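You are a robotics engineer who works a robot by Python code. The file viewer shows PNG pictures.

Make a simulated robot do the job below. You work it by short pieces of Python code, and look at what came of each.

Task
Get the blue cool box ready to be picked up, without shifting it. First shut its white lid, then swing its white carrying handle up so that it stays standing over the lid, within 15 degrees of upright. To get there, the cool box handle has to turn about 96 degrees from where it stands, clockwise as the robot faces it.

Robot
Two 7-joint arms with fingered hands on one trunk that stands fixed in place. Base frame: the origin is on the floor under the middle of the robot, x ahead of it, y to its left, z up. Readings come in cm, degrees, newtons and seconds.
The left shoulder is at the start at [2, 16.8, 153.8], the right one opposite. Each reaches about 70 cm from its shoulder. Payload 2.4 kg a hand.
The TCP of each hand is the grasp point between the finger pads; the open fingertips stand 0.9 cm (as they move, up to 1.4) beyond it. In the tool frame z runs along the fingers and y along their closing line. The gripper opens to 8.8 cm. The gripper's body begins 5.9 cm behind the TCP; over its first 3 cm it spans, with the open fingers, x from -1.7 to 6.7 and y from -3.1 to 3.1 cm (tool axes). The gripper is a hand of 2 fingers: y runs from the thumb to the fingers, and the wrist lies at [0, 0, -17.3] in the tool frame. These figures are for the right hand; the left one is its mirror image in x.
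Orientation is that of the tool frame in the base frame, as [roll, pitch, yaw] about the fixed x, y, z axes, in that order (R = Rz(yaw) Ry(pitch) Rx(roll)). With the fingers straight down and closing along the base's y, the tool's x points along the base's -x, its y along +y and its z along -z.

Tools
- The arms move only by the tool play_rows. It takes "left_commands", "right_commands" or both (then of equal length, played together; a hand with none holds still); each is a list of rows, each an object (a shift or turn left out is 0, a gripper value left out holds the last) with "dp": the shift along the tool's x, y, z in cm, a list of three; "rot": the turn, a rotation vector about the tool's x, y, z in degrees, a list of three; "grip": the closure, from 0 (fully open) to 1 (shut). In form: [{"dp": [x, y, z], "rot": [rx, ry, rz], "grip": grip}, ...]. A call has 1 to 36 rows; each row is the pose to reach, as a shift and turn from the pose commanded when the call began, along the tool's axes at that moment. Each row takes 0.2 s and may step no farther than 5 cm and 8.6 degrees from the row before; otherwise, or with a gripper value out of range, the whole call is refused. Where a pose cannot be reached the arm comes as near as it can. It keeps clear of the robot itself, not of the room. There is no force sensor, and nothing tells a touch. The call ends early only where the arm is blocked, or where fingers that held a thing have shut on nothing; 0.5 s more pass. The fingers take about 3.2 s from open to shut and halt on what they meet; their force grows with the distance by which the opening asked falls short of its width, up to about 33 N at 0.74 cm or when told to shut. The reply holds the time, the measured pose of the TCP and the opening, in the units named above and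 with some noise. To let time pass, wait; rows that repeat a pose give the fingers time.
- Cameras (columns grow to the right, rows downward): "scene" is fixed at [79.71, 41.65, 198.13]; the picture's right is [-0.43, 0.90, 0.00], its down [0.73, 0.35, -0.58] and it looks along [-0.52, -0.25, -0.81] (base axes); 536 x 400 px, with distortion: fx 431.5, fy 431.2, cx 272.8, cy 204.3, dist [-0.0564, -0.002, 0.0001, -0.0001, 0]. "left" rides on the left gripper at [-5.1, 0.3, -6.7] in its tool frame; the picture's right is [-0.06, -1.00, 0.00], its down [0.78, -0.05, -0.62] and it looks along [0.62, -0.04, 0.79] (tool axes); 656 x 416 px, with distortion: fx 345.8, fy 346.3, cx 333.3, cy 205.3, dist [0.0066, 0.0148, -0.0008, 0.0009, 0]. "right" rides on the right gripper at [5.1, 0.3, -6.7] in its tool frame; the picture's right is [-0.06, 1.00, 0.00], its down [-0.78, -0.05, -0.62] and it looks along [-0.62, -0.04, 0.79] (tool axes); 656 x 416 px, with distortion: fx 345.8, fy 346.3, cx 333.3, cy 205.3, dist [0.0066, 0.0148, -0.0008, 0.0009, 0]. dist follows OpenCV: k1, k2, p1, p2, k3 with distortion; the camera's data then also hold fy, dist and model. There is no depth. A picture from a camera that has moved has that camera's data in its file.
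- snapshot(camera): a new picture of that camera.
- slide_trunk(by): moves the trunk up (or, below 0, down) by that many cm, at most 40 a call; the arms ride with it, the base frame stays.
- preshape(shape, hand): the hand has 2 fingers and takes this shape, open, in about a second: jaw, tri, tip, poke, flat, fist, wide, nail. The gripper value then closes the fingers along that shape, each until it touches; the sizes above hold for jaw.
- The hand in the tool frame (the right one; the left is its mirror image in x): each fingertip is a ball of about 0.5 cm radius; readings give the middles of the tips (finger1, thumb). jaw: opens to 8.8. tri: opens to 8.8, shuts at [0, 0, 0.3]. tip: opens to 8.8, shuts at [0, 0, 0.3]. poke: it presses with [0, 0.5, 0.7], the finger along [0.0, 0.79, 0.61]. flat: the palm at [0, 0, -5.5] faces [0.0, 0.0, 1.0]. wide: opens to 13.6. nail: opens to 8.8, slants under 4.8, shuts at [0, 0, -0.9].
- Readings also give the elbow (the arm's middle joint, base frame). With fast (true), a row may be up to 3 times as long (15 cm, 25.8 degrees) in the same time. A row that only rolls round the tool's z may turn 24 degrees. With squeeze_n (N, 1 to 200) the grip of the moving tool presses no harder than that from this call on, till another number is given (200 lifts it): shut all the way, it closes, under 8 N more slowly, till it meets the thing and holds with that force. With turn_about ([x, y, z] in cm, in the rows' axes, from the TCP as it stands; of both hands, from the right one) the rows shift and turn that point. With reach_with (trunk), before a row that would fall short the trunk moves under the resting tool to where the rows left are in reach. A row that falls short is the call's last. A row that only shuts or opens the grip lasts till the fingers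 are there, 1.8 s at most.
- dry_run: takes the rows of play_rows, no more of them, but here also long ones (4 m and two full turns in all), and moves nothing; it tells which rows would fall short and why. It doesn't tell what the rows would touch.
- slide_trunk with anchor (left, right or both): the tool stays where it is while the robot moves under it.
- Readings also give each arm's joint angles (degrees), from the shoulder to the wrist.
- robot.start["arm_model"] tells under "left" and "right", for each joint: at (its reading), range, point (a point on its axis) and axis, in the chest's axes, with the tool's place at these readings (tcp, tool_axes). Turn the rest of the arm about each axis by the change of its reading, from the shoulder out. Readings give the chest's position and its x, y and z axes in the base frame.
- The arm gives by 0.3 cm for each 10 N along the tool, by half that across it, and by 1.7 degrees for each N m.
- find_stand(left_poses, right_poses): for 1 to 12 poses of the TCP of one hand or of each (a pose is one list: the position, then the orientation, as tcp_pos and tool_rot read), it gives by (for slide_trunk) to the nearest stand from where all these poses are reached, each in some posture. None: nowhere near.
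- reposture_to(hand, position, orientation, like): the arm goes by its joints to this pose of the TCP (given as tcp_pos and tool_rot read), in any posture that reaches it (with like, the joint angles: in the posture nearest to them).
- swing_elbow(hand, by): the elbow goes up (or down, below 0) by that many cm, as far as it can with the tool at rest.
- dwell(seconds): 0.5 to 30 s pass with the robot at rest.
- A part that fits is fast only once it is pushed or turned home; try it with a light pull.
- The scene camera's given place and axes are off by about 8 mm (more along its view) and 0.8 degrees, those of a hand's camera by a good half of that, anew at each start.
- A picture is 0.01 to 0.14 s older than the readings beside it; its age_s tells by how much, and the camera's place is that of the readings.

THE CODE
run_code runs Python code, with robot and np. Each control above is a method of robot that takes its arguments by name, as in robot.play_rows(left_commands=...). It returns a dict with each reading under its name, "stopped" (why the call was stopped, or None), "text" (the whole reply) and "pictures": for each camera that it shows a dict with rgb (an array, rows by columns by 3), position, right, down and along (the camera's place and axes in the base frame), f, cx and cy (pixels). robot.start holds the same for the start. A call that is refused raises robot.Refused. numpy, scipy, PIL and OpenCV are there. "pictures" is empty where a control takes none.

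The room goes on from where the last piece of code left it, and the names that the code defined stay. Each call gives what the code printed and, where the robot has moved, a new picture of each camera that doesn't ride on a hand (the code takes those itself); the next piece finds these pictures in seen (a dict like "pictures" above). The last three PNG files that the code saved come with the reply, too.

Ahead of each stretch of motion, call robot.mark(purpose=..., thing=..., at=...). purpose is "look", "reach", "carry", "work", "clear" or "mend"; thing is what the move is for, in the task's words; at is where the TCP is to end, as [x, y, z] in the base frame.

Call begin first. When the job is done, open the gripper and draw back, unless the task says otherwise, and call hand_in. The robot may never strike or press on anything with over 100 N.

Request:
begin()

```text
The code runs in /workdir/runs/start0.
t: 0.0
left_tcp_pos: [24.61, 32.64, 156.72]
left_tool_rot: [-179.9, -0.2, -180.0]
left_opening: 8.8
left_shape: jaw
left_fingertips: [[-0.03, 4.96, 0.31], [0.06, -4.93, 0.33]]
left_joint angles: [15.7, 123.6, 5.6, 111.1, -51.2, 97.5, -69.3]
left_elbow: [0.57, 38.96, 169.02]
right_tcp_pos: [35.84, 1.04, 147.4]
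right_tool_rot: [-179.9, -0.1, 180.0]
right_opening: 8.8
right_shape: jaw
right_fingertips: [[-0.06, 4.9, 0.41], [-0.01, -4.91, 0.32]]
right_joint angles: [102.2, 18.1, -82.6, 94.6, 102.6, -100.0, -11.6]
right_elbow: [27.74, -22.66, 159.97]
trunk travel left (down, up): [-76.7, 8.3]
chest position: [0.55, 0.35, 153.74]
chest axes: [[1.0, 0.0004, -0.0032], [-0.0004, 1.0, -0.0013], [0.0032, 0.0013, 1.0]]
at 0 s; pictures: scene
```

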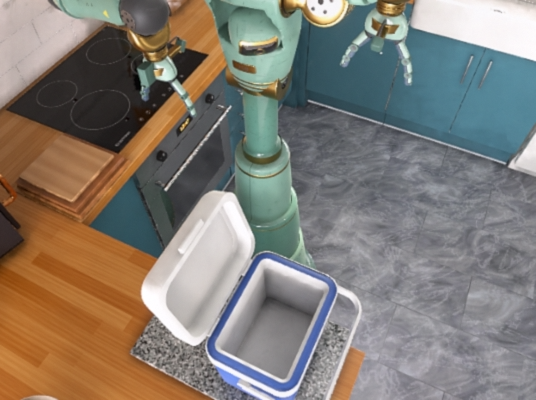

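```python
from PIL import Image
import cv2, json
print(robot.start.keys())
print(robot.start['arm_model'])
pics={}
for c in ['scene','left','right']:
    r=robot.snapshot(camera=c)
    p=r['pictures'][c]
    pics[c]=p
    print(c,{k:v for k,v in p.items() if k!='rgb'})
    im=Image.fromarray(p['rgb'])
    im=im.resize((im.width*2,im.height*2),Image.LANCZOS)
    im.save(c+'0.png')
```

```text
dict_keys(['stopped', 'text', 't', 'left_tcp_pos', 'left_tool_rot', 'left_opening', 'left_shape', 'left_fingertips', 'left_joint angles', 'left_elbow', 'right_tcp_pos', 'right_tool_rot', 'right_opening', 'right_shape', 'right_fingertips', 'right_joint angles', 'right_elbow', 'trunk travel left (down, up)', 'chest position', 'chest axes', 'pictures', 'arm_model'])
{'left': {'at': [15.66, 123.59, 5.64, 111.1, -51.19, 97.49, -69.26], 'range': [[-66.0, 170.0], [-23.0, 147.0], [-147.0, 147.0], [2.0, 144.0], [-164.0, 164.0], [-115.0, 115.0], [-172.0, 172.0]], 'point': [[1.62, 10.17, 0.05], [1.62, 16.58, 0.06], [0.39, 23.33, 4.39], [0.11, 38.94, 15.45], [8.05, 38.21, 18.23], [23.78, 32.26, 20.51], [23.81, 32.27, 15.01]], 'axis': [[0.0, -1.0, -0.0013], [0.9622, -0.0003, 0.2724], [0.1507, -0.8323, -0.5334], [0.3203, 0.5516, -0.7702], [-0.9268, 0.3508, -0.1342], [0.3536, 0.9354, 0.0031], [-0.0048, -0.0015, 1.0]], 'slides': [False, False, False, False, False, False, False], 'tcp': [23.86, 32.29, 3.2], 'tool_axes': [[-1.0, -0.0004, -0.0048], [-0.0005, 1.0, 0.0015], [0.0048, 0.0015, -1.0]]}, 'right': {'at': [102.23, 18.07, -82.62, 94.63, 102.55, -99.96, -11.61], 'range': [[-66.0, 170.0], [-23.0, 147.0], [-147.0, 147.0], [2.0, 144.0], [-164.0, 164.0], [-115.0, 115.0], [-172.0, 172.0]], 'point': [[1.62, -10.57, 0.03], [1.62, -16.98, 0.02], [9.15, -19.5, 1.67], [27.48, -22.78, 6.04], [31.65, -15.72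, 8.04], [35.0, 0.65, 11.02], [35.02, 0.66, 5.52]], 'axis': [[0.0, -1.0, -0.0013], [0.2143, 0.0013, -0.9768], [0.9286, -0.3104, 0.2033], [-0.2514, -0.1233, 0.96], [0.197, 0.9646, 0.1755], [0.9796, -0.2009, 0.0044], [0.0048, 0.0016, -1.0]], 'slides': [False, False, False, False, False, False, False], 'tcp': [35.08, 0.68, -6.29], 'tool_axes': [[-1.0, -0.0003, -0.0048], [-0.0003, 1.0, 0.0016], [0.0048, 0.0016, -1.0]]}}
scene {'position': array([ 79.71,  41.65, 198.13]), 'right': array([-0.4295,  0.903 ,  0.    ]), 'down': array([ 0.7348,  0.3495, -0.5813]), 'along': array([-0.5249, -0.2497, -0.8137]), 'f': 431.5, 'cx': 272.8, 'cy': 204.3, 'fy': 431.2, 'dist': array([-0.0564, -0.002 ,  0.0001, -0.0001,  0.    ]), 'model': 'radial', 'age_s': 0.1}
left {'position': array([ 29.66,  33.  , 163.55]), 'right': array([ 0.0639, -0.9979,  0.0016]), 'down': array([-0.7829, -0.0491,  0.6202]), 'along': array([-0.6188, -0.0409, -0.7844]), 'f': 345.8, 'cx': 333.3, 'cy': 205.3, 'fy': 346.3, 'dist': array([ 0.0066,  0.0148, -0.0008,  0.0009,  0.    ]), 'model': 'radial', 'age_s': 0.087}
right {'position': array([ 30.83,   1.35, 153.99]), 'right': array([ 0.0601,  0.9982, -0.0024]), 'down': array([ 0.7847, -0.0458,  0.6182]), 'along': array([ 0.617 , -0.039 , -0.7861]), 'f': 345.8, 'cx': 333.3, 'cy': 205.3, 'fy': 346.3, 'dist': array([ 0.0066,  0.0148, -0.0008,  0.0009,  0.    ]), 'model': 'radial', 'age_s': 0.081}
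at 0 s; pictures: scene0.png, left0.png, right0.png
```

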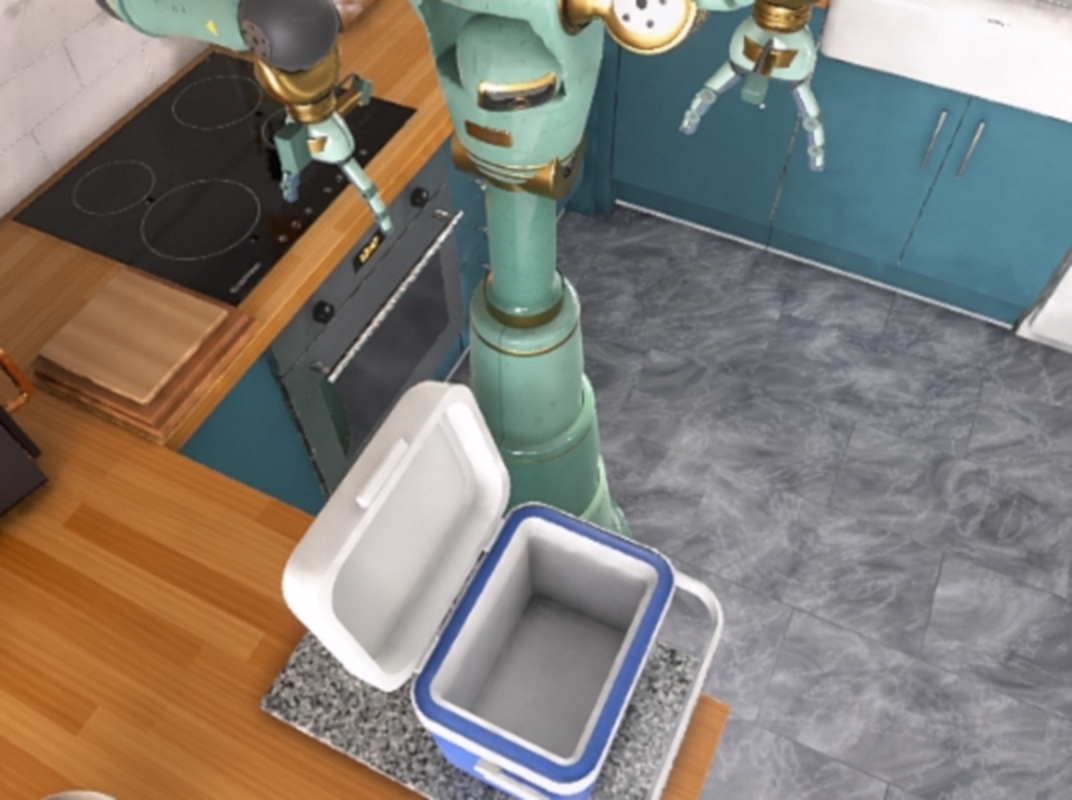

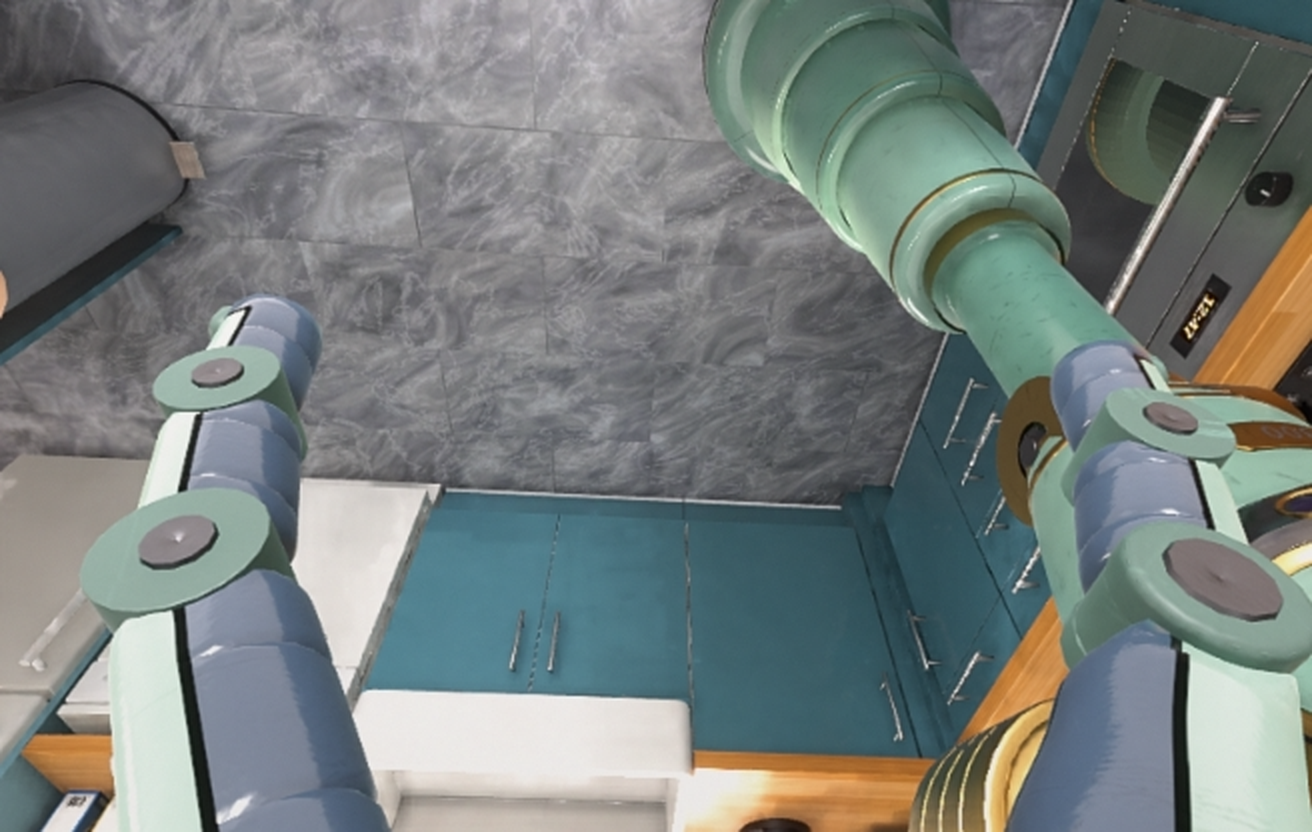

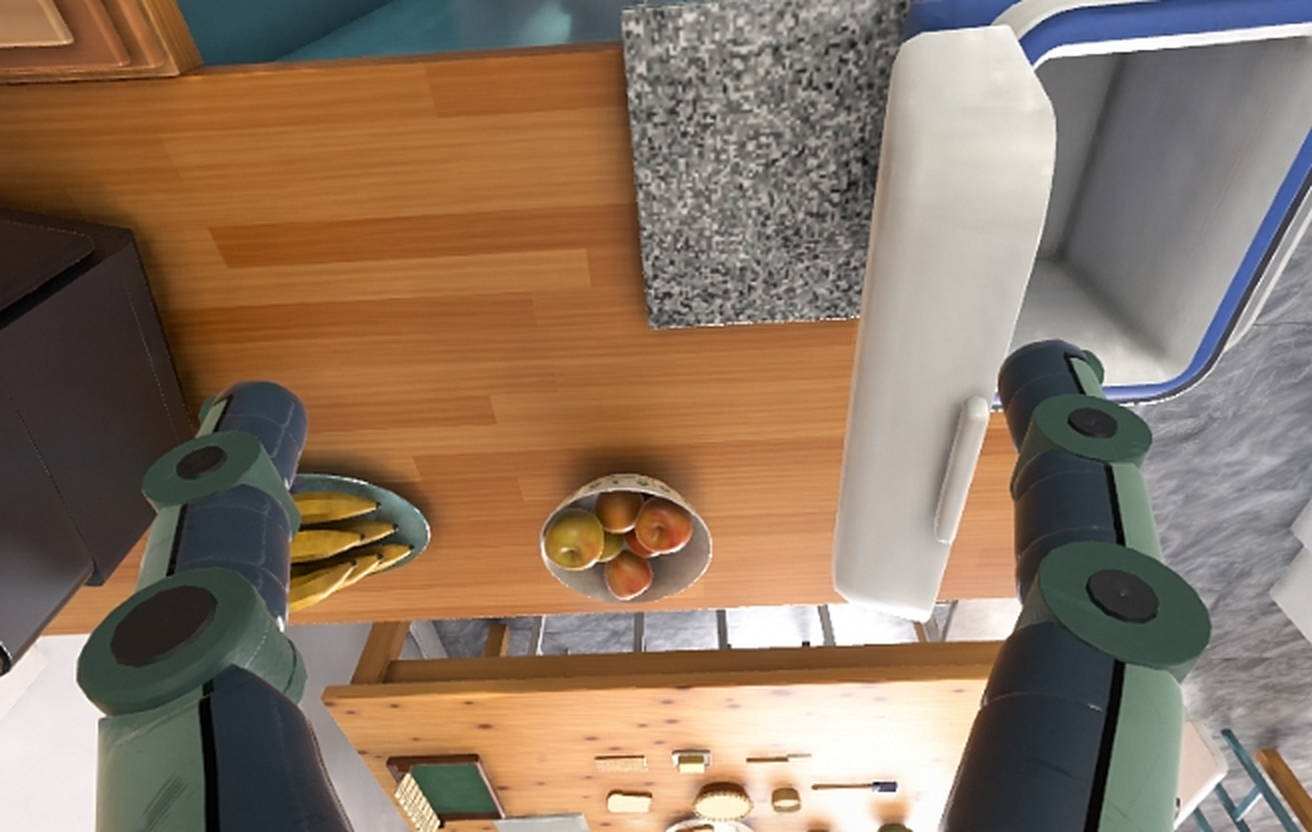

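```python
from PIL import ImageDraw
def crop(p,box,scale,name,grid=20):
    im=Image.fromarray(p['rgb']).crop(box)
    im=im.resize((im.width*scale,im.height*scale),Image.BICUBIC)
    d=ImageDraw.Draw(im)
    for x in range((box[0]//grid+1)*grid,box[2],grid):
        X=(x-box[0]+0.5)*scale
        d.line([(X,0),(X,8)],fill=(255,0,0)); d.text((X+2,8),str(x),fill=(255,0,0))
        for y in range((box[1]//grid+1)*grid,box[3],grid):
            Y=(y-box[1]+0.5)*scale
            d.line([(X-2,Y),(X+2,Y)],fill=(255,0,0));d.line([(X,Y-2),(X,Y+2)],fill=(255,0,0))
    for y in range((box[1]//grid+1)*grid,box[3],grid):
        Y=(y-box[1]+0.5)*scale
        d.line([(0,Y),(8,Y)],fill=(255,0,0)); d.text((10,Y-4),str(y),fill=(255,0,0))
    im.save(name); return im
crop(pics['scene'],(120,175,380,400),5,'a.png')
crop(pics['right'],(296,0,656,330),3,'b.png')
```

```text
at 0 s; pictures: a.png, b.png
```

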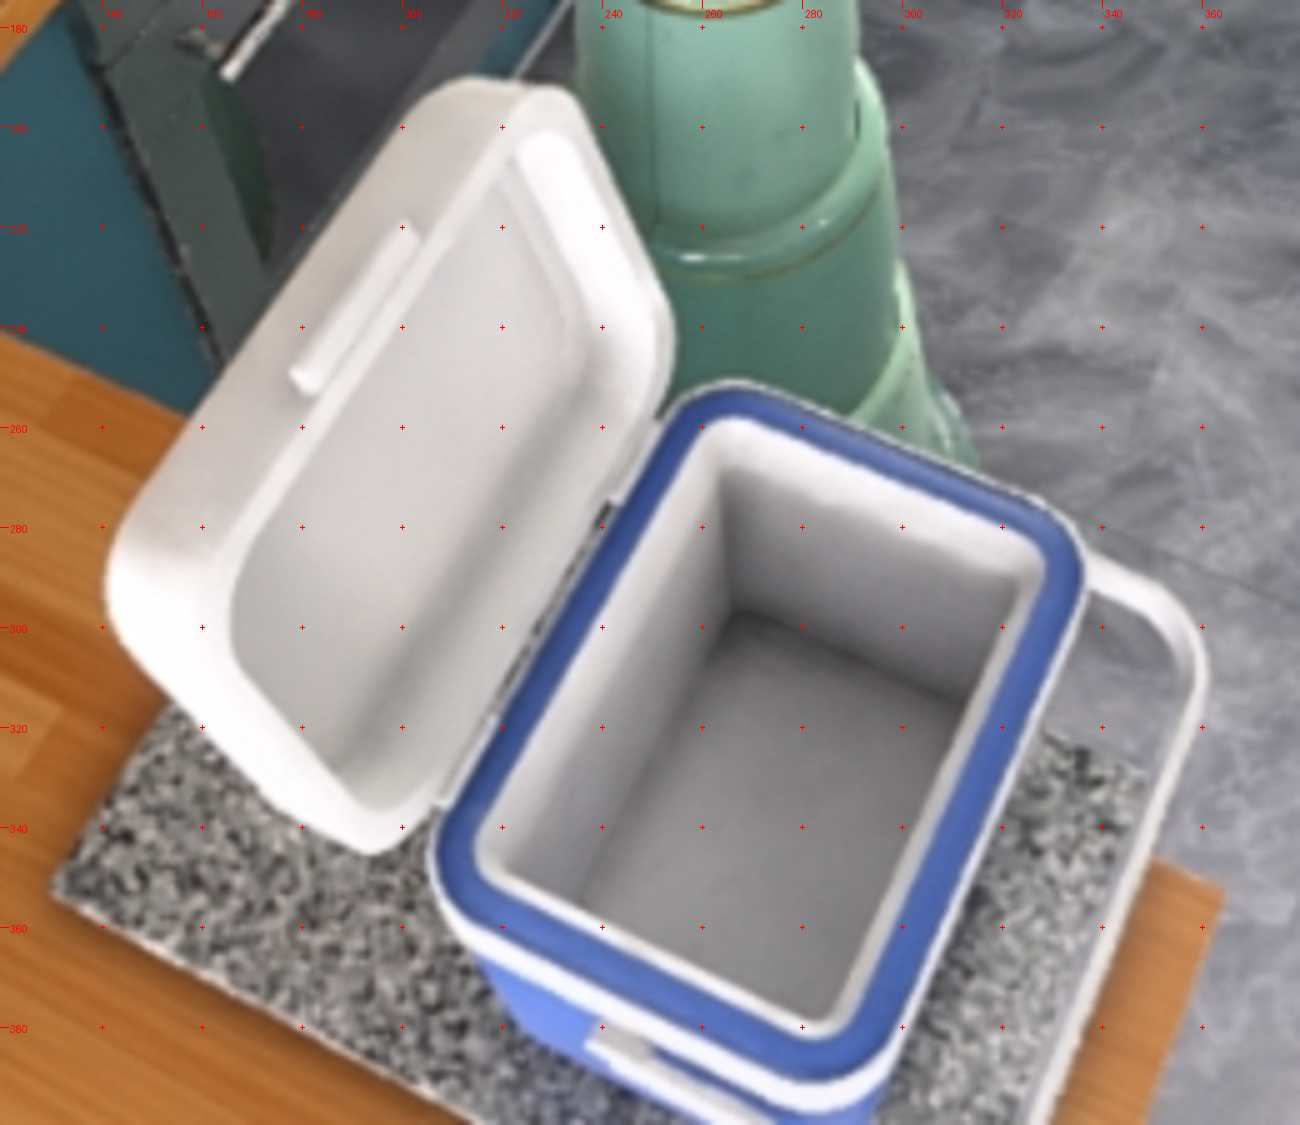

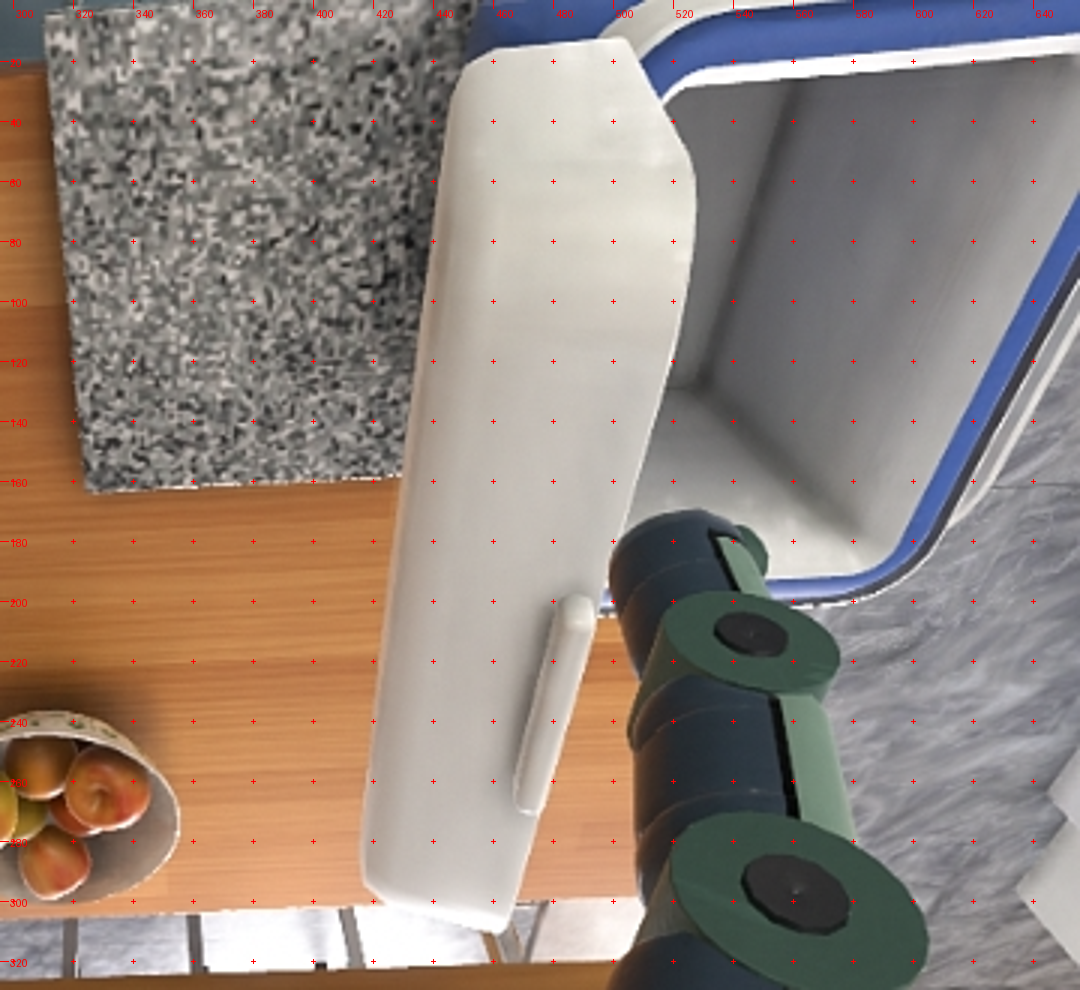

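```python
np.set_printoptions(precision=2,suppress=True)
def K(p): return np.array([[p['f'],0,p['cx']],[0,p['fy'],p['cy']],[0,0,1.]])
def Rc(p): return np.array([p['right'],p['down'],p['along']])
def ray(p,uv):
    n=cv2.undistortPoints(np.array([[uv]],float),K(p),np.array(p['dist'],float))[0,0]
    d=Rc(p).T@np.array([n[0],n[1],1.]); return np.array(p['position'],float),d/np.linalg.norm(d)
def proj(p,X):
    X=np.atleast_2d(np.array(X,float))
    Xc=(X-p['position'])@Rc(p).T
    uv,_=cv2.projectPoints(Xc,np.zeros(3),np.zeros(3),K(p),np.array(p['dist'],float))
    return uv[:,0]
def tri(*obs):
    A=np.zeros((3,3));b=np.zeros(3);rs=[]
    for p,uv in obs:
        o,d=ray(p,uv);M=np.eye(3)-np.outer(d,d);A+=M;b+=M@o;rs.append((o,M))
    X=np.linalg.solve(A,b)
    return X,[round(float(np.linalg.norm(M@(X-o))),2) for o,M in rs]
def onz(p,uv,z,ax=2):
    o,d=ray(p,uv);return o+d*(z-o[ax])/d[ax]
S=pics['scene'];Rr=pics['right']
def sa(x,y): return (120+x/5-0.5,175+y/5-0.5)
def rb(x,y): return (296+x/3-0.5,y/3-0.5)
print('board corner',tri((S,sa(50,888)),(Rr,rb(87,493))))
print('tab near',tri((S,sa(408,227)),(Rr,rb(578,603))))
print('tab far',tri((S,sa(300,383)),(Rr,rb(528,810))))
print('inner far left corner',tri((S,sa(825,1035)),(Rr,rb(885,568))))
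print('inner near right corner',tri((S,sa(722,422)),(Rr,rb(680,75))))
```

```text
board corner (array([66.96, -2.64, 94.3 ]), [0.11, 0.11])
tab near (array([ 46.86,  11.74, 133.79]), [0.07, 0.07])
tab far (array([ 54.06,  11.8 , 134.06]), [0.09, 0.09])
inner far left corner (array([ 61.26,  35.32, 114.23]), [0.03, 0.03])
inner near right corner (array([ 39.63,  20.36, 113.94]), [0.06, 0.06])
at 0 s; pictures: none, as the robot has not moved
```

```python
for n,xy in dict(blue_hinge1=(670,425),blue_hinge2=(445,825),near1=(770,390),near2=(1030,502),left1=(1083,590),left2=(895,1035),far1=(475,925),far2=(780,1075),
   hingeA1=(660,420),hingeA2=(612,500),hingeB1=(497,712),hingeB2=(440,803)).items():
    print(n,onz(S,sa(*xy),114))
for n,xy in dict(near_in1=(700,68),near_in2=(1070,35),near_out1=(760,5),left_out1=(1075,255),left_out2=(930,545),far_out=(800,597)).items():
    print('R',n,onz(Rr,rb(*xy),114))
for z in [104,106,108,110,112]:
    print(z,'bar',onz(S,sa(1195,710),z),onz(S,sa(1040,1120),z),'arm near',onz(S,sa(1100,575),z),'pivot far',onz(S,sa(610,1045),z),'arm far',onz(S,sa(750,1120),z))
    print('   R bar',onz(Rr,rb(1075,330),z),onz(Rr,rb(990,480),z))
for n,xy in dict(c1=(45,12),c2=(87,493),c3=(400,477)).items():
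    print('board',n,onz(Rr,rb(*xy),94.3))
print(onz(S,sa(1148,770),94.3),onz(S,sa(1226,890),92))
```

```text
blue_hinge1 [ 40.73  18.41 114.  ]
blue_hinge2 [ 60.43  18.46 114.  ]
near1 [ 37.26  21.63 114.  ]
near2 [ 37.43  34.08 114.  ]
left1 [ 40.28  37.59 114.  ]
left2 [ 60.11  37.64 114.  ]
far1 [ 63.32  21.46 114.  ]
far2 [ 63.24  34.37 114.  ]
hingeA1 [ 40.7  17.9 114. ]
hingeA2 [ 45.05  17.81 114.  ]
hingeB1 [ 55.48  18.02 114.  ]
hingeB2 [ 59.75  17.84 114.  ]
R near_in1 [ 39.49  20.9  114.  ]
R near_in2 [ 39.49  32.66 114.  ]
R near_out1 [ 37.75  22.29 114.  ]
R left_out1 [ 47.01  36.64 114.  ]
R left_out2 [ 60.21  37.03 114.  ]
R far_out [ 62.91  32.24 114.  ]
104 bar [ 38.94  43.82 104.  ] [ 58.34  43.89 104.  ] arm near [ 34.54  37.57 104.  ] pivot far [ 63.25  26.6  104.  ] arm far [ 63.41  33.15 104.  ]
   R bar [ 54.86  47.38 104.  ] [ 63.36  47.3  104.  ]
106 bar [ 39.8   43.77 106.  ] [ 58.8   43.84 106.  ] arm near [ 35.5   37.65 106.  ] pivot far [ 63.6   26.92 106.  ] arm far [ 63.76  33.33 106.  ]
   R bar [ 53.9   45.54 106.  ] [ 62.06  45.46 106.  ]
108 bar [ 40.67  43.73 108.  ] [ 59.25  43.8  108.  ] arm near [ 36.45  37.74 108.  ] pivot far [ 63.95  27.24 108.  ] arm far [ 64.1   33.51 108.  ]
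   R bar [ 52.94  43.7  108.  ] [ 60.76  43.63 108.  ]
110 bar [ 41.54  43.68 110.  ] [ 59.71  43.75 110.  ] arm near [ 37.41  37.83 110.  ] pivot far [ 64.3   27.56 110.  ] arm far [ 64.45  33.69 110.  ]
   R bar [ 51.97  41.85 110.  ] [ 59.46  41.79 110.  ]
112 bar [ 42.4   43.63 112.  ] [ 60.16  43.7  112.  ] arm near [ 38.37  37.91 112.  ] pivot far [ 64.65  27.88 112.  ] arm far [ 64.8   33.87 112.  ]
   R bar [ 51.01  40.01 112.  ] [ 58.16  39.95 112.  ]
board c1 [39.08 -2.73 94.3 ]
board c2 [67.03 -2.74 94.3 ]
board c3 [67.03 17.98 94.3 ]
[38.66 42.96 94.3 ] [41.84 48.52 92.  ]
at 0 s; pictures: none, as the robot has not moved
```

```python
def yz_line(p,uvs):
    out=[]
    for uv in uvs:
        o,d=ray(p,uv); out.append(d[1]/d[2])
    return o,np.array(out)
def isect(a,b):
    (o1,s1),(o2,s2)=a,b; s1=s1.mean(); s2=s2.mean()
    z=(o2[1]-o1[1]+s1*o1[2]-s2*o2[2])/(s1-s2); return np.array([o1[1]+s1*(z-o1[2]),z])
a=yz_line(Rr,[rb(668,370),rb(630,520),rb(530,850)]); b=yz_line(S,[sa(480,160),sa(250,490)])
print(a,b,isect(a,b))
a=yz_line(Rr,[rb(425,290),rb(400,500),rb(366,820)]); b=yz_line(S,[sa(380,150),sa(160,460)])
print(a,b,isect(a,b))
def rrect(x0,x1,y0,y1,r,n=8):
    P=[]
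    for cx,cy,a0 in [(x1-r,y1-r,0),(x0+r,y1-r,90),(x0+r,y0+r,180),(x1-r,y0+r,270)]:
        for a in np.radians(np.linspace(a0,a0+90,n)): P.append([cx+r*np.cos(a),cy+r*np.sin(a)])
    P.append(P[0]); return np.array(P)
def dens(P,n=6):
    return np.concatenate([np.linspace(P[i],P[i+1],n,endpoint=False) for i in range(len(P)-1)]+[P[-1:]])
G=dict(xc=50.3,yc=27.8,hx=13.3,hy=9.9,zr=114.0,hy0=17.6,hz=114.0,th=105,T=4.0,pz=110,pr=16.0,ha=-6,hw=14.0)
def lidpt(x,r,n,th,G=G):
    t=np.radians(th); return np.array([x,G['hy0']+r*np.cos(t)-n*np.sin(t),G['hz']+r*np.sin(t)+n*np.cos(t)])
def hpt(x,r,n,a,G=G):
    t=np.radians(a); return np.array([x,G['yc']+r*np.cos(t)-n*np.sin(t),G['pz']+r*np.sin(t)+n*np.cos(t)])
def model(G):
    L=[]
    q=rrect(G['xc']-G['hx'],G['xc']+G['hx'],G['yc']-G['hy'],G['yc']+G['hy'],3.3)
    L.append((np.c_[q,np.full(len(q),G['zr'])],(255,255,0)))
    L.append((np.array([lidpt(x,y-G['hy0'],G['zr']-G['hz'],G['th'],G) for x,y in q]),(255,0,0)))
    q=rrect(G['xc']-G['hx']+.6,G['xc']+G['hx']-.6,G['yc']-G['hy']+.6,G['yc']+G['hy']-.6,2.7)
    L.append((np.array([lidpt(x,y-G['hy0'],G['zr']-G['hz']+G['T'],G['th'],G) for x,y in q]),(0,255,0)))
    q=rrect(G['xc']-G['hw'],G['xc']+G['hw'],-3,G['pr'],3)[:17]; q=np.r_[[[G['xc']+G['hw'],0]],q]
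    L.append((np.array([hpt(x,r,0,G['ha'],G) for x,r in q]),(255,0,255)))
    return L
def overlay(p,box,scale,name,L):
    im=crop(p,box,scale,name); d=ImageDraw.Draw(im)
    for P,c in L:
        P=dens(np.array(P)); ok=((P-p['position'])@p['along'])>2
        uv=(proj(p,P)-box[:2]+0.5)*scale
        for i in range(len(P)-1):
            if ok[i] and ok[i+1] and np.abs(uv[i:i+2]).max()<5000: d.line([tuple(uv[i]),tuple(uv[i+1])],fill=c)
    im.save(name)
overlay(S,(120,175,380,400),5,'a.png',model(G)); overlay(Rr,(296,0,656,330),3,'b.png',model(G))
```

```text
(array([ 30.83,   1.35, 153.99]), array([-0.54, -0.54, -0.54])) (array([ 79.71,  41.65, 198.13]), array([0.45, 0.45])) [ 12.43 133.51]
(array([ 30.83,   1.35, 153.99]), array([-0.28, -0.28, -0.29])) (array([ 79.71,  41.65, 198.13]), array([0.51, 0.51])) [  7.82 131.25]
at 0 s; pictures: a.png, b.png
```

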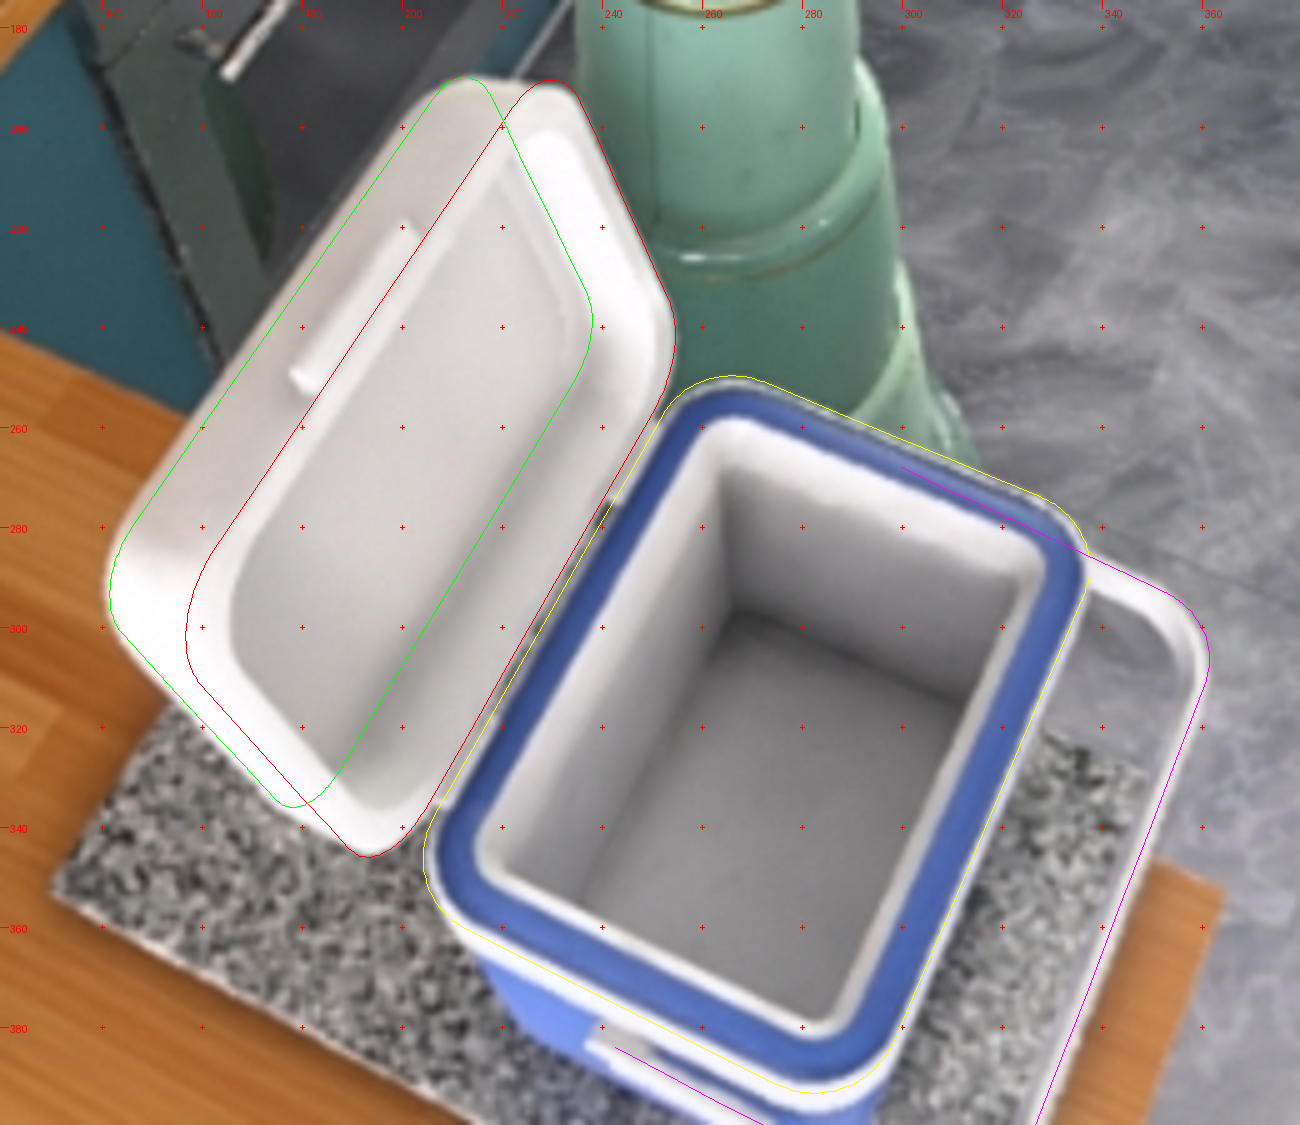

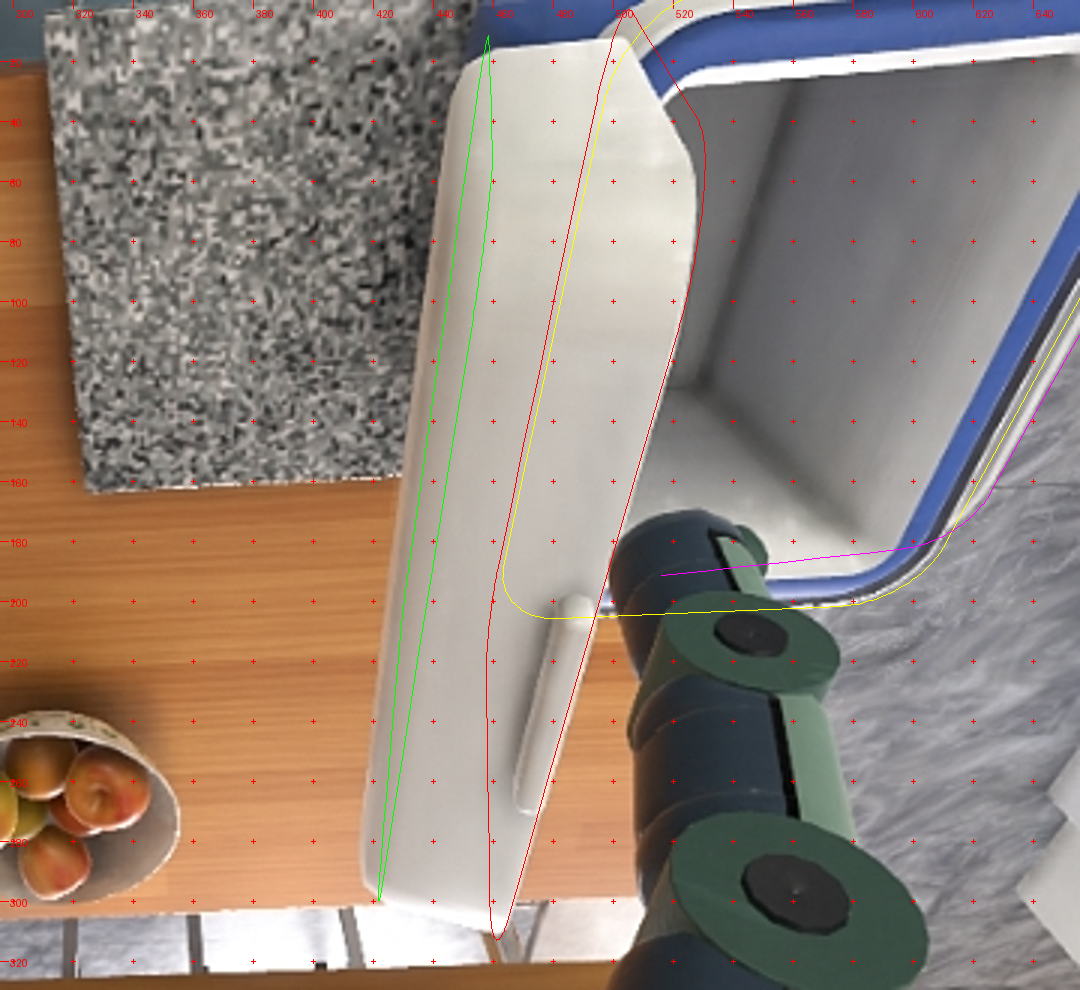

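```python
from scipy.spatial.transform import Rotation as Rot, Slerp
G['T']=4.3
def Rof(rpy): return Rot.from_euler('xyz',rpy,degrees=True).as_matrix()
def rpy(R): return Rot.from_matrix(R).as_euler('xyz',degrees=True)
def handR(th,al,pitch=0):
    t=np.radians(th);a=np.radians(al)
    r=np.array([0,np.cos(t),np.sin(t)]);X=np.array([1.,0,0])
    z=np.cos(a)*X-np.sin(a)*r; x=-(np.cos(a)*r+np.sin(a)*X); y=np.cross(z,x)
    return np.c_[x,y,z]@Rot.from_euler('x',-pitch,degrees=True).as_matrix()
st=robot.start
cmd=[np.array(st['left_tcp_pos']),Rof(st['left_tool_rot'])]
def rows(poses):
    p0,R0=cmd; out=[]
    for q in poses:
        d={'dp':[float(v) for v in R0.T@(q[0]-p0)],'rot':[float(v) for v in Rot.from_matrix(R0.T@q[1]).as_rotvec(degrees=True)]}
        if len(q)>2 and q[2] is not None: d['grip']=float(q[2])
        out.append(d)
    return out
def steps(poses):
    P=[tuple(cmd)]+list(poses)
    return max(np.linalg.norm(P[i+1][0]-P[i][0]) for i in range(len(P)-1)),max(np.degrees(Rot.from_matrix(P[i][1].T@P[i+1][1]).magnitude()) for i in range(len(P)-1))
def play(poses,**kw):
    global last
    print('max step',np.array(steps(poses)))
    last=robot.play_rows(left_commands=rows(poses),**kw)
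    print(last['text'])
    if last['stopped'] is None: cmd[0],cmd[1]=np.array(poses[-1][0]),np.array(poses[-1][1])
    print('cmd',cmd[0],rpy(cmd[1]))
    return last
AL=30
def lidpose(th,back=0,r=15.3,n=2.15,x=39.8):
    R=handR(th,AL); return lidpt(x,r,n,th)-back*R[:,2],R
test=[lidpose(105,7),lidpose(105)]+[lidpose(t) for t in (90,75,60,45,30,15,5)]
for q in test: print(q[0],rpy(q[1]),'wrist',q[0]-17.3*q[1][:,2])
r=robot.dry_run(left_commands=rows(test)); print(r['text'])
```

```text
[ 33.74  10.66 131.6 ] [151.81  56.77 155.85] wrist [ 18.76   8.42 139.96]
[ 39.8   11.56 128.22] [151.81  56.77 155.85] wrist [ 24.82   9.32 136.58]
[ 39.8   15.45 129.3 ] [-180.   60. -180.] wrist [ 24.82  15.45 137.95]
[ 39.8   19.48 129.34] [-151.81   56.77 -155.85] wrist [ 24.82  21.72 137.69]
[ 39.8   23.39 128.33] [-130.89   48.59 -139.11] wrist [ 24.82  27.71 135.82]
[ 39.8   26.9  126.34] [-116.57   37.76 -129.23] wrist [ 24.82  33.01 132.46]
[ 39.8   29.78 123.51] [-106.1    25.66 -123.69] wrist [ 24.82  37.27 127.84]
[ 39.8   31.82 120.04] [ -97.63   12.95 -120.87] wrist [ 24.82  40.18 122.28]
[ 39.8   32.65 117.48] [ -92.5     4.33 -120.09] wrist [ 24.82  41.27 118.23]
left hand would fall short: row 1, 2, 3, 4, 5, 6, 7, 8, 9 (row 1: joint 4 at its end (1 is at the shoulder); short by 20.3 cm and 36.0 degrees; another posture of the arm reaches the last pose; with reach_with the robot looks for a place from which the rows are in reach)
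left fingertips at the last pose, as now bent (base frame): [[40.1, 32.9, 112.7], [40.1, 32.0, 122.6]]
at 0 s; pictures: scene
```

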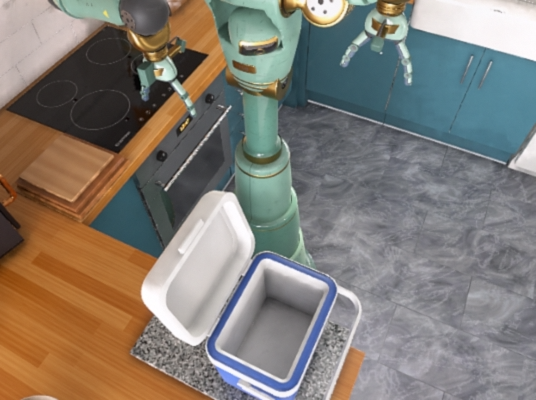

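```python
from scipy.optimize import least_squares
AM=robot.start['arm_model']
CP=np.array(st['chest position']);CA=np.array(st['chest axes']).T
def fk(q,side='left',dz=0):
    m=AM[side];R=np.eye(3);t=np.zeros(3);pts=[]
    for i in range(7):
        a=np.array(m['axis'][i]);a=a/np.linalg.norm(a);p=np.array(m['point'][i])
        pts.append(R@p+t)
        Ri=Rot.from_rotvec(a*np.radians(q[i]-m['at'][i])).as_matrix()
        t=t+R@(p-Ri@p);R=R@Ri
    c=CP+[0,0,dz]
    return CA@(R@np.array(m['tcp'])+t)+c, CA@R@np.array(m['tool_axes']).T, np.array(pts)@CA.T+c
def ik(p,R,q0,side='left',dz=0,w=0.003):
    rg=np.array(AM[side]['range'])
    def f(q):
        P,Q,_=fk(q,side,dz)
        return np.r_[P-p,Rot.from_matrix(R.T@Q).as_rotvec()*20,(q-q0)*w]
    s=least_squares(f,np.clip(q0,rg[:,0]+.1,rg[:,1]-.1),bounds=(rg[:,0],rg[:,1]))
    return s.x,np.linalg.norm(s.fun[:6])
print(fk(AM['left']['at']))
def interp(a,b,n):
    sl=Slerp([0,1],Rot.from_matrix([a[1],b[1]]))
    return [(a[0]+(b[0]-a[0])*s,sl(s).as_matrix()) for s in np.linspace(0,1,n+1)[1:]]
q=np.array(AM['left']['at'])
for P in interp(cmd,test[0],8)+test[1:]:
    q,e=ik(P[0],P[1],q); pts=fk(q)[2]
    print(P[0],q.round(),round(e,2),'elbow',pts[3],'sw',round(np.linalg.norm(pts[5]-pts[1]),1))
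```

```text
(array([ 24.41,  32.65, 156.82]), array([[-1., -0.,  0.],
       [-0.,  1.,  0.],
       [-0.,  0., -1.]]), array([[  2.17,  10.52, 153.77],
       [  2.16,  16.93, 153.77],
       [  0.94,  23.69, 158.1 ],
       [  0.69,  39.31, 169.14],
       [  8.64,  38.59, 171.89],
       [ 24.38,  32.65, 174.13],
       [ 24.4 ,  32.65, 168.63]]))
[ 25.75  29.89 153.58] [ 16. 121.   6. 122. -57.  86. -61.] 0.0 elbow [  0.87  39.89 168.28] sw 30.0
[ 26.89  27.14 150.44] [ 13. 120.   6. 133. -66.  75. -51.] 0.0 elbow [  1.57  40.12 167.94] sw 26.0
[ 28.03  24.4  147.3 ] [  6. 121.   9. 142. -80.  64. -37.] 0.0 elbow [  3.44  39.79 168.44] sw 22.4
[ 29.17  21.65 144.16] [ -9. 130.  14. 144. -95.  53. -21.] 1.53 elbow [  7.59  37.22 171.04] sw 21.4
[ 30.31  18.9  141.02] [ -24.  144.   18.  144. -115.   46.    5.] 2.99 elbow [ 13.67  32.02 173.24] sw 21.4
[ 31.46  16.15 137.88] [ -47.  147.   32.  144. -135.   66.   24.] 3.2 elbow [ 20.83  30.46 168.18] sw 21.4
[ 32.6   13.41 134.74] [ -66.  147.   39.  144. -153.   85.   29.] 1.88 elbow [ 24.62  30.23 161.41] sw 21.4
[ 33.74  10.66 131.6 ] [ -66.  147.   34.  144. -164.   82.   31.] 4.62 elbow [ 24.58  30.39 161.23] sw 21.4
[ 39.8   11.56 128.22] [ -66.  147.   31.  131. -164.   67.   29.] 5.8 elbow [ 24.55  30.48 161.15] sw 26.6
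[ 39.8   15.45 129.3 ] [ -66.  147.   29.  129. -164.   66.   42.] 3.66 elbow [ 24.53  30.54 161.09] sw 27.2
[ 39.8   19.48 129.34] [ -66.  121.   35.  128. -164.   46.   28.] 5.28 elbow [ 17.18  39.2  157.99] sw 27.9
[ 39.8   23.39 128.33] [ -66.  102.   35.  122. -164.   21.   20.] 5.56 elbow [  9.42  43.12 154.53] sw 30.2
[ 39.8   26.9  126.34] [ -66.   94.   32.  113. -164.    2.   23.] 6.28 elbow [  6.09  43.82 152.97] sw 33.2
[ 39.8   29.78 123.51] [-66. 120.   0. 104. -81. -48. -32.] 4.44 elbow [ 15.55  40.41 156.72] sw 36.3
[ 39.8   31.82 120.04] [-66. 114.  -0. 101. -91. -48. -14.] 8.36 elbow [ 13.34  41.64 155.74] sw 37.4
[ 39.8   32.65 117.48] [-66. 111.  -0. 100. -95. -48.  -4.] 11.24 elbow [ 12.06  42.22 155.17] sw 37.6
at 0 s; pictures: none, as the robot has not moved
```

```python
def family(P,side='left',dz=0,n=60,seed=0):
    rg=np.array(AM[side]['range']);rng=np.random.default_rng(seed);out=[]
    for i in range(n):
        q,e=ik(P[0],P[1],rng.uniform(rg[:,0],rg[:,1]),side,dz,w=0.0005)
        if e<0.05 and all(np.abs(q-o).max()>12 for o in out): out.append(q)
    return sorted(out,key=lambda q:(q[5]>0,q[1]))
for P in [test[0],test[1],test[-1]]:
    print(P[0])
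    for q in family(P): print('  ',q.round(),'elbow',fk(q)[2][3].round())
print(robot.find_stand(left_poses=[list(map(float,np.r_[P[0],rpy(P[1])])) for P in test])['text'])
```

```text
[ 33.74  10.66 131.6 ]
   [-21. -23. -14. 140. -29. -58.  71.] elbow [ -4.   6. 130.]
   [-12.   1. -24. 140. -32. -72.  97.] elbow [ -1.  16. 127.]
   [  8.  29. -46. 140. -27. -90. 128.] elbow [  7.  28. 130.]
   [  77.   39. -117.  140.    1. -105. -172.] elbow [ 24.  32. 147.]
   [  58.   43.  -98.  140.   -8. -104.  172.] elbow [ 20.  33. 142.]
   [  43.   43.  -82.  140.  -14. -102.  160.] elbow [ 17.  33. 138.]
   [ -21.  -23.  -14.  140.  151.   58. -109.] elbow [ -4.   6. 130.]
   [-16.  -8. -20. 140. 148.  67. -93.] elbow [ -3.  12. 127.]
   [ -6.  12. -31. 140. 149.  79. -71.] elbow [  2.  21. 127.]
   [ 101.   21. -142.  140. -164.  101.   38.] elbow [ 28.  25. 156.]
   [ 10.  31. -48. 140. 154.  92. -49.] elbow [  8.  29. 130.]
   [ 37.  42. -76. 140. 164. 101. -25.] elbow [ 16.  33. 137.]
[ 39.8   11.56 128.22]
   [ -9. -23.  -4. 124. -24. -53.  71.] elbow [  1.   6. 129.]
   [ -6.  -9. -12. 124. -26. -59.  88.] elbow [  2.  12. 127.]
   [ -2.   6. -22. 124. -26. -67. 105.] elbow [  4.  19. 127.]
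   [ 12.  28. -42. 124. -22. -78. 131.] elbow [  9.  28. 130.]
   [  77.   39. -117.  124.    1.  -89. -172.] elbow [ 24.  32. 147.]
   [ 44.  43. -80. 124. -11. -87. 161.] elbow [ 18.  33. 138.]
   [ 58.  43. -95. 124.  -6. -88. 172.] elbow [ 20.  33. 142.]
   [  -9.  -23.   -4.  124.  156.   53. -109.] elbow [  1.   6. 129.]
   [ -6.  -7. -13. 124. 154.  60. -91.] elbow [  2.  13. 127.]
   [ -1.   9. -24. 124. 154.  68. -73.] elbow [  4.  20. 127.]
   [ 14.  29. -44. 124. 159.  78. -47.] elbow [ 10.  29. 130.]
   [ 28.  38. -62. 124. 164.  84. -32.] elbow [ 14.  32. 134.]
[ 39.8   32.65 117.48]
   [ 30.   4.  85.  55.  51. -97.  61.] elbow [ 16.  21. 131.]
   [ 18.   8.  60.  55.  77. -85.  67.] elbow [ 11.  23. 129.]
   [ 10.  14.  41.  55.  97. -74.  67.] elbow [  9.  25. 129.]
   [  2.  32.   3.  55. 142. -56.  56.] elbow [  6.  32. 131.]
   [  3.  40. -14.  55. 164. -52.  46.] elbow [  6.  34. 133.]
   [  10.   50.  -42.   55. -164.  -52.   31.] elbow [  7.  37. 136.]
   [  17.   54.  -59.   55. -149.  -54.   24.] elbow [  9.  37. 137.]
   [  44.   55. -112.   55. -112.  -67.   11.] elbow [ 13.  38. 140.]
   [  25.   56.  -75.   55. -136.  -57.   19.] elbow [ 10.  38. 138.]
   [  32.   56.  -89.   55. -126.  -60.   15.] elbow [ 11.  38. 139.]
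   [  23.    5.   71.   55. -114.   91. -115.] elbow [ 13.  22. 130.]
   [  46.    7.  116.   55. -164.  107. -134.] elbow [ 20.  23. 134.]
   [  17.    8.   59.   55. -102.   84. -113.] elbow [ 11.  23. 129.]
   [   8.   16.   36.   55.  -78.   71. -113.] elbow [  8.  26. 129.]
   [  58.   17.  147.   55.  158.  106. -152.] elbow [ 22.  27. 138.]
   [   4.   43.  -20.   55.   -8.   51. -138.] elbow [  6.  35. 134.]
   [  17.   54.  -59.   55.   32.   54. -157.] elbow [  9.  37. 137.]
   [  46.   55. -117.   55.   71.   68. -169.] elbow [ 14.  38. 141.]
   [  31.   56.  -86.   55.   52.   60. -164.] elbow [ 11.  38. 139.]
by: -30.0
at 0 s; pictures: scene
```

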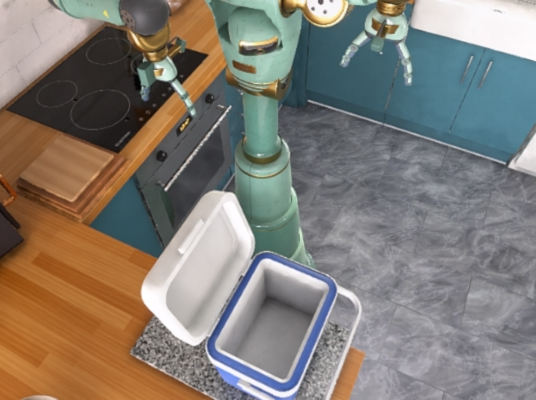

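```python
C={s:[np.array(st[s+'_tcp_pos']),Rof(st[s+'_tool_rot'])] for s in ('left','right')}
def rows(poses,side):
    p0,R0=C[side]; out=[]
    for q in poses:
        d={'dp':[float(v) for v in R0.T@(q[0]-p0)],'rot':[float(v) for v in Rot.from_matrix(R0.T@q[1]).as_rotvec(degrees=True)]}
        if len(q)>2 and q[2] is not None: d['grip']=float(q[2])
        out.append(d)
    return out
def hR(th,al,pitch=0,xout=True):
    # al: wrist leans to the radial outside; pitch: wrist leans to the +n side
    t=np.radians(th);a=np.radians(al);b=np.radians(pitch)
    r=np.array([0,np.cos(t),np.sin(t)]);n=np.array([0,-np.sin(t),np.cos(t)]);X=np.array([1.,0,0])
    z=np.cos(b)*(np.cos(a)*X-np.sin(a)*r)-np.sin(b)*n
    x=(np.cos(a)*r+np.sin(a)*X)*(1 if xout else -1)
    return np.c_[x,np.cross(z,x),z]
DZ=-22
def rl(th):
    s=(105-th)/90
    return lidpt(39.8,15.3-2*s,2.15,th),hR(th,35-55*s,12*s)
pre=(rl(105)[0]-7*rl(105)[1][:,2],rl(105)[1])
path=[pre]+[rl(t) for t in (105,90,75,60,45,30,15)]+[(lidpt(38,13.3,2,0),hR(0,-20,45))]
up=np.array([0,0,-DZ])
pathU=[(p+up,R) for p,R in path]
full=interp(C['right'],pathU[0],8)+pathU[1:]
q=np.array(AM['right']['at'])
for P in full:
    q,e=ik(P[0],P[1],q,'right'); pts=fk(q,'right')[2]
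    print(P[0],q.round(),round(e,2),'elbow',pts[3].round(),'wrist',pts[5].round(),'sw',round(np.linalg.norm(pts[5]-pts[1]),1))
print(robot.dry_run(right_commands=rows(full,'right'))['text'])
def lh(a,back=0):
    R=hR(a,35,0,False); return hpt(41,16,0,a)-back*R[:,2],R
pathL=[(p+up,R) for p,R in [lh(-6,6)]+[lh(a) for a in (-6,10,30,50,70,90)]]
fullL=interp(C['left'],pathL[0],8)+pathL[1:]
q=np.array(AM['left']['at'])
for P in fullL:
    q,e=ik(P[0],P[1],q,'left'); pts=fk(q,'left')[2]
    print(P[0],q.round(),round(e,2),'elbow',pts[3].round(),'wrist',pts[5].round(),'sw',round(np.linalg.norm(pts[5]-pts[1]),1))
print(robot.dry_run(left_commands=rows(fullL,'left'))['text'])
```

```text
[ 35.62   2.23 148.24] [ 106.   11.  -85.   91.  100. -106.  -29.] 0.0 elbow [ 28. -19. 161.] wrist [ 34.   5. 165.] sw 40.5
[ 35.4    3.41 149.08] [ 109.    5.  -87.   90.   96. -110.  -45.] 0.0 elbow [ 28. -16. 163.] wrist [ 32.   8. 165.] sw 40.7
[ 35.17   4.6  149.91] [ 112.    1.  -90.   92.   91. -111.  -61.] 0.0 elbow [ 27. -14. 164.] wrist [ 29.  11. 165.] sw 40.2
[ 34.95   5.78 150.75] [ 115.   -2.  -92.   96.   86. -110.  -77.] 0.0 elbow [ 27. -13. 165.] wrist [ 26.  12. 164.] sw 39.0
[ 34.73   6.97 151.59] [ 119.   -3.  -93.  101.   81. -107.  -93.] 0.0 elbow [ 26. -13. 166.] wrist [ 24.  12. 164.] sw 37.3
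[ 34.51   8.15 152.43] [ 122.   -2.  -94.  107.   75. -102. -109.] 0.0 elbow [ 25. -13. 168.] wrist [ 21.  11. 163.] sw 35.3
[ 34.29   9.34 153.26] [ 124.    1.  -95.  113.   70.  -95. -126.] 0.0 elbow [ 25. -14. 169.] wrist [ 20.  10. 163.] sw 33.4
[ 34.07  10.52 154.1 ] [ 125.    5.  -95.  117.   66.  -86. -145.] 0.0 elbow [ 24. -16. 169.] wrist [ 20.   8. 164.] sw 31.9
[ 39.8   11.56 150.22] [ 119.    3. -102.  107.   57.  -78. -149.] 0.0 elbow [ 26. -15. 166.] wrist [ 26.   9. 160.] sw 35.3
[ 39.8   15.45 150.97] [ 122.  -11. -106.   97.   57.  -84. -156.] 0.0 elbow [ 25.  -9. 167.] wrist [ 24.  15. 159.] sw 38.7
[ 39.8   19.31 150.69] [ 122.  -23. -110.   86.   53.  -87. -167.] 0.0 elbow [ 23.  -4. 166.] wrist [ 23.  19. 156.] sw 41.8
[ 39.8   22.89 149.46] [ 120.  -23. -114.   91.   40.  -85. -172.] 3.56 elbow [ 24.  -4. 165.] wrist [ 23.  18. 152.] sw 40.5
[ 39.8   25.96 147.4 ] [ 121.  -23. -123.   95.   29.  -77. -172.] 7.12 elbow [ 23.  -4. 165.] wrist [ 24.  16. 149.] sw 39.1
[ 39.8   28.33 144.68] [ 122.  -23. -131.   96.   14.  -65. -172.] 9.9 elbow [ 24.  -4. 165.] wrist [ 26.  13. 147.] sw 38.9
[ 39.8   29.89 141.52] [ 120.  -23. -139.   91.   -3.  -51. -172.] 11.64 elbow [ 24.  -4. 164.] wrist [ 30.  12. 145.] sw 40.4
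[ 38.   30.9 138. ] [ 125.  -23. -139.   81.   -8.   -2. -172.] 12.76 elbow [ 23.  -4. 166.] wrist [ 33.  13. 151.] sw 43.1
right hand would fall short: row 12, 13, 14, 15, 16 (row 12: joint 2 at its end (1 is at the shoulder); short by 1.1 cm and 5.0 degrees; no clear posture reaches the last pose from here; it does with the tool turned by [20.0, 7.0, 21.0] degrees about the base axes; with reach_with the robot looks for a place from which the rows are in reach)
right fingertips at the last pose, as now bent (base frame): [[41.3, 32.1, 141.2], [34.8, 29.7, 134.3]]
[ 26.04  34.45 153.38] [ 24. 115.  -7. 109. -53.  91. -69.] 0.0 elbow [  0.  42. 165.] wrist [ 24.  38. 170.] sw 34.6
[ 27.48  36.26 150.03] [ 34. 113. -26. 106. -49.  80. -74.] 0.0 elbow [ -1.  42. 163.] wrist [ 24.  42. 166.] sw 35.6
[ 28.91  38.08 146.69] [ 39. 112. -42. 102. -41.  69. -82.] 0.0 elbow [ -2.  43. 162.] wrist [ 23.  47. 161.] sw 37.0
[ 30.35  39.89 143.34] [ 43. 109. -56.  96. -29.  62. -93.] 0.0 elbow [ -1.  43. 160.] wrist [ 23.  50. 155.] sw 39.0
[ 31.78  41.7  140.  ] [  45.  103.  -68.   87.  -12.   59. -107.] 0.0 elbow [  0.  44. 157.] wrist [ 22.  53. 149.] sw 41.5
[ 33.22  43.51 136.66] [  43.   96.  -76.   76.    7.   62. -120.] 0.0 elbow [  3.  44. 154.] wrist [ 22.  55. 142.] sw 44.4
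[ 34.65  45.32 133.31] [  37.   85.  -79.   61.   25.   71. -128.] 0.0 elbow [  6.  44. 150.] wrist [ 22.  56. 136.] sw 47.7
[ 36.09  47.13 129.97] [  31.   69.  -75.   36.   35.   84. -125.] 0.0 elbow [  9.  41. 144.] wrist [ 22.  57. 129.] sw 51.1
[ 41.    43.71 130.33] [  38.   66.  -75.   42.   31.   74. -125.] 0.0 elbow [ 11.  41. 144.] wrist [ 27.  54. 129.] sw 50.5
[ 41.    43.56 134.78] [  43.   80.  -74.   63.   22.   58. -131.] 0.0 elbow [  8.  43. 149.] wrist [ 27.  53. 137.] sw 47.2
[ 41.    41.66 140.  ] [  47.   92.  -67.   84.    2.   38. -127.] 0.0 elbow [  4.  44. 153.] wrist [ 27.  50. 145.] sw 42.4
[ 41.    38.08 144.26] [  25.  102.  -39.  102.  -26.   21. -108.] 0.01 elbow [  3.  44. 158.] wrist [ 27.  44. 152.] sw 37.0
[ 41.    33.27 147.04] [ 27. 100. -28. 118. -98.  30. -47.] 0.01 elbow [  3.  44. 158.] wrist [ 27.  37. 156.] sw 31.7
[ 41.   27.8 148. ] [  44.   79.  -30.  129. -127.   68.  -41.] 0.0 elbow [  8.  43. 151.] wrist [ 27.  28. 158.] sw 27.3
every row is in reach
left fingertips at the last pose, as now bent (base frame): [[41.2, 32.6, 148.0], [41.2, 22.7, 148.0]]
at 0 s; pictures: scene
```

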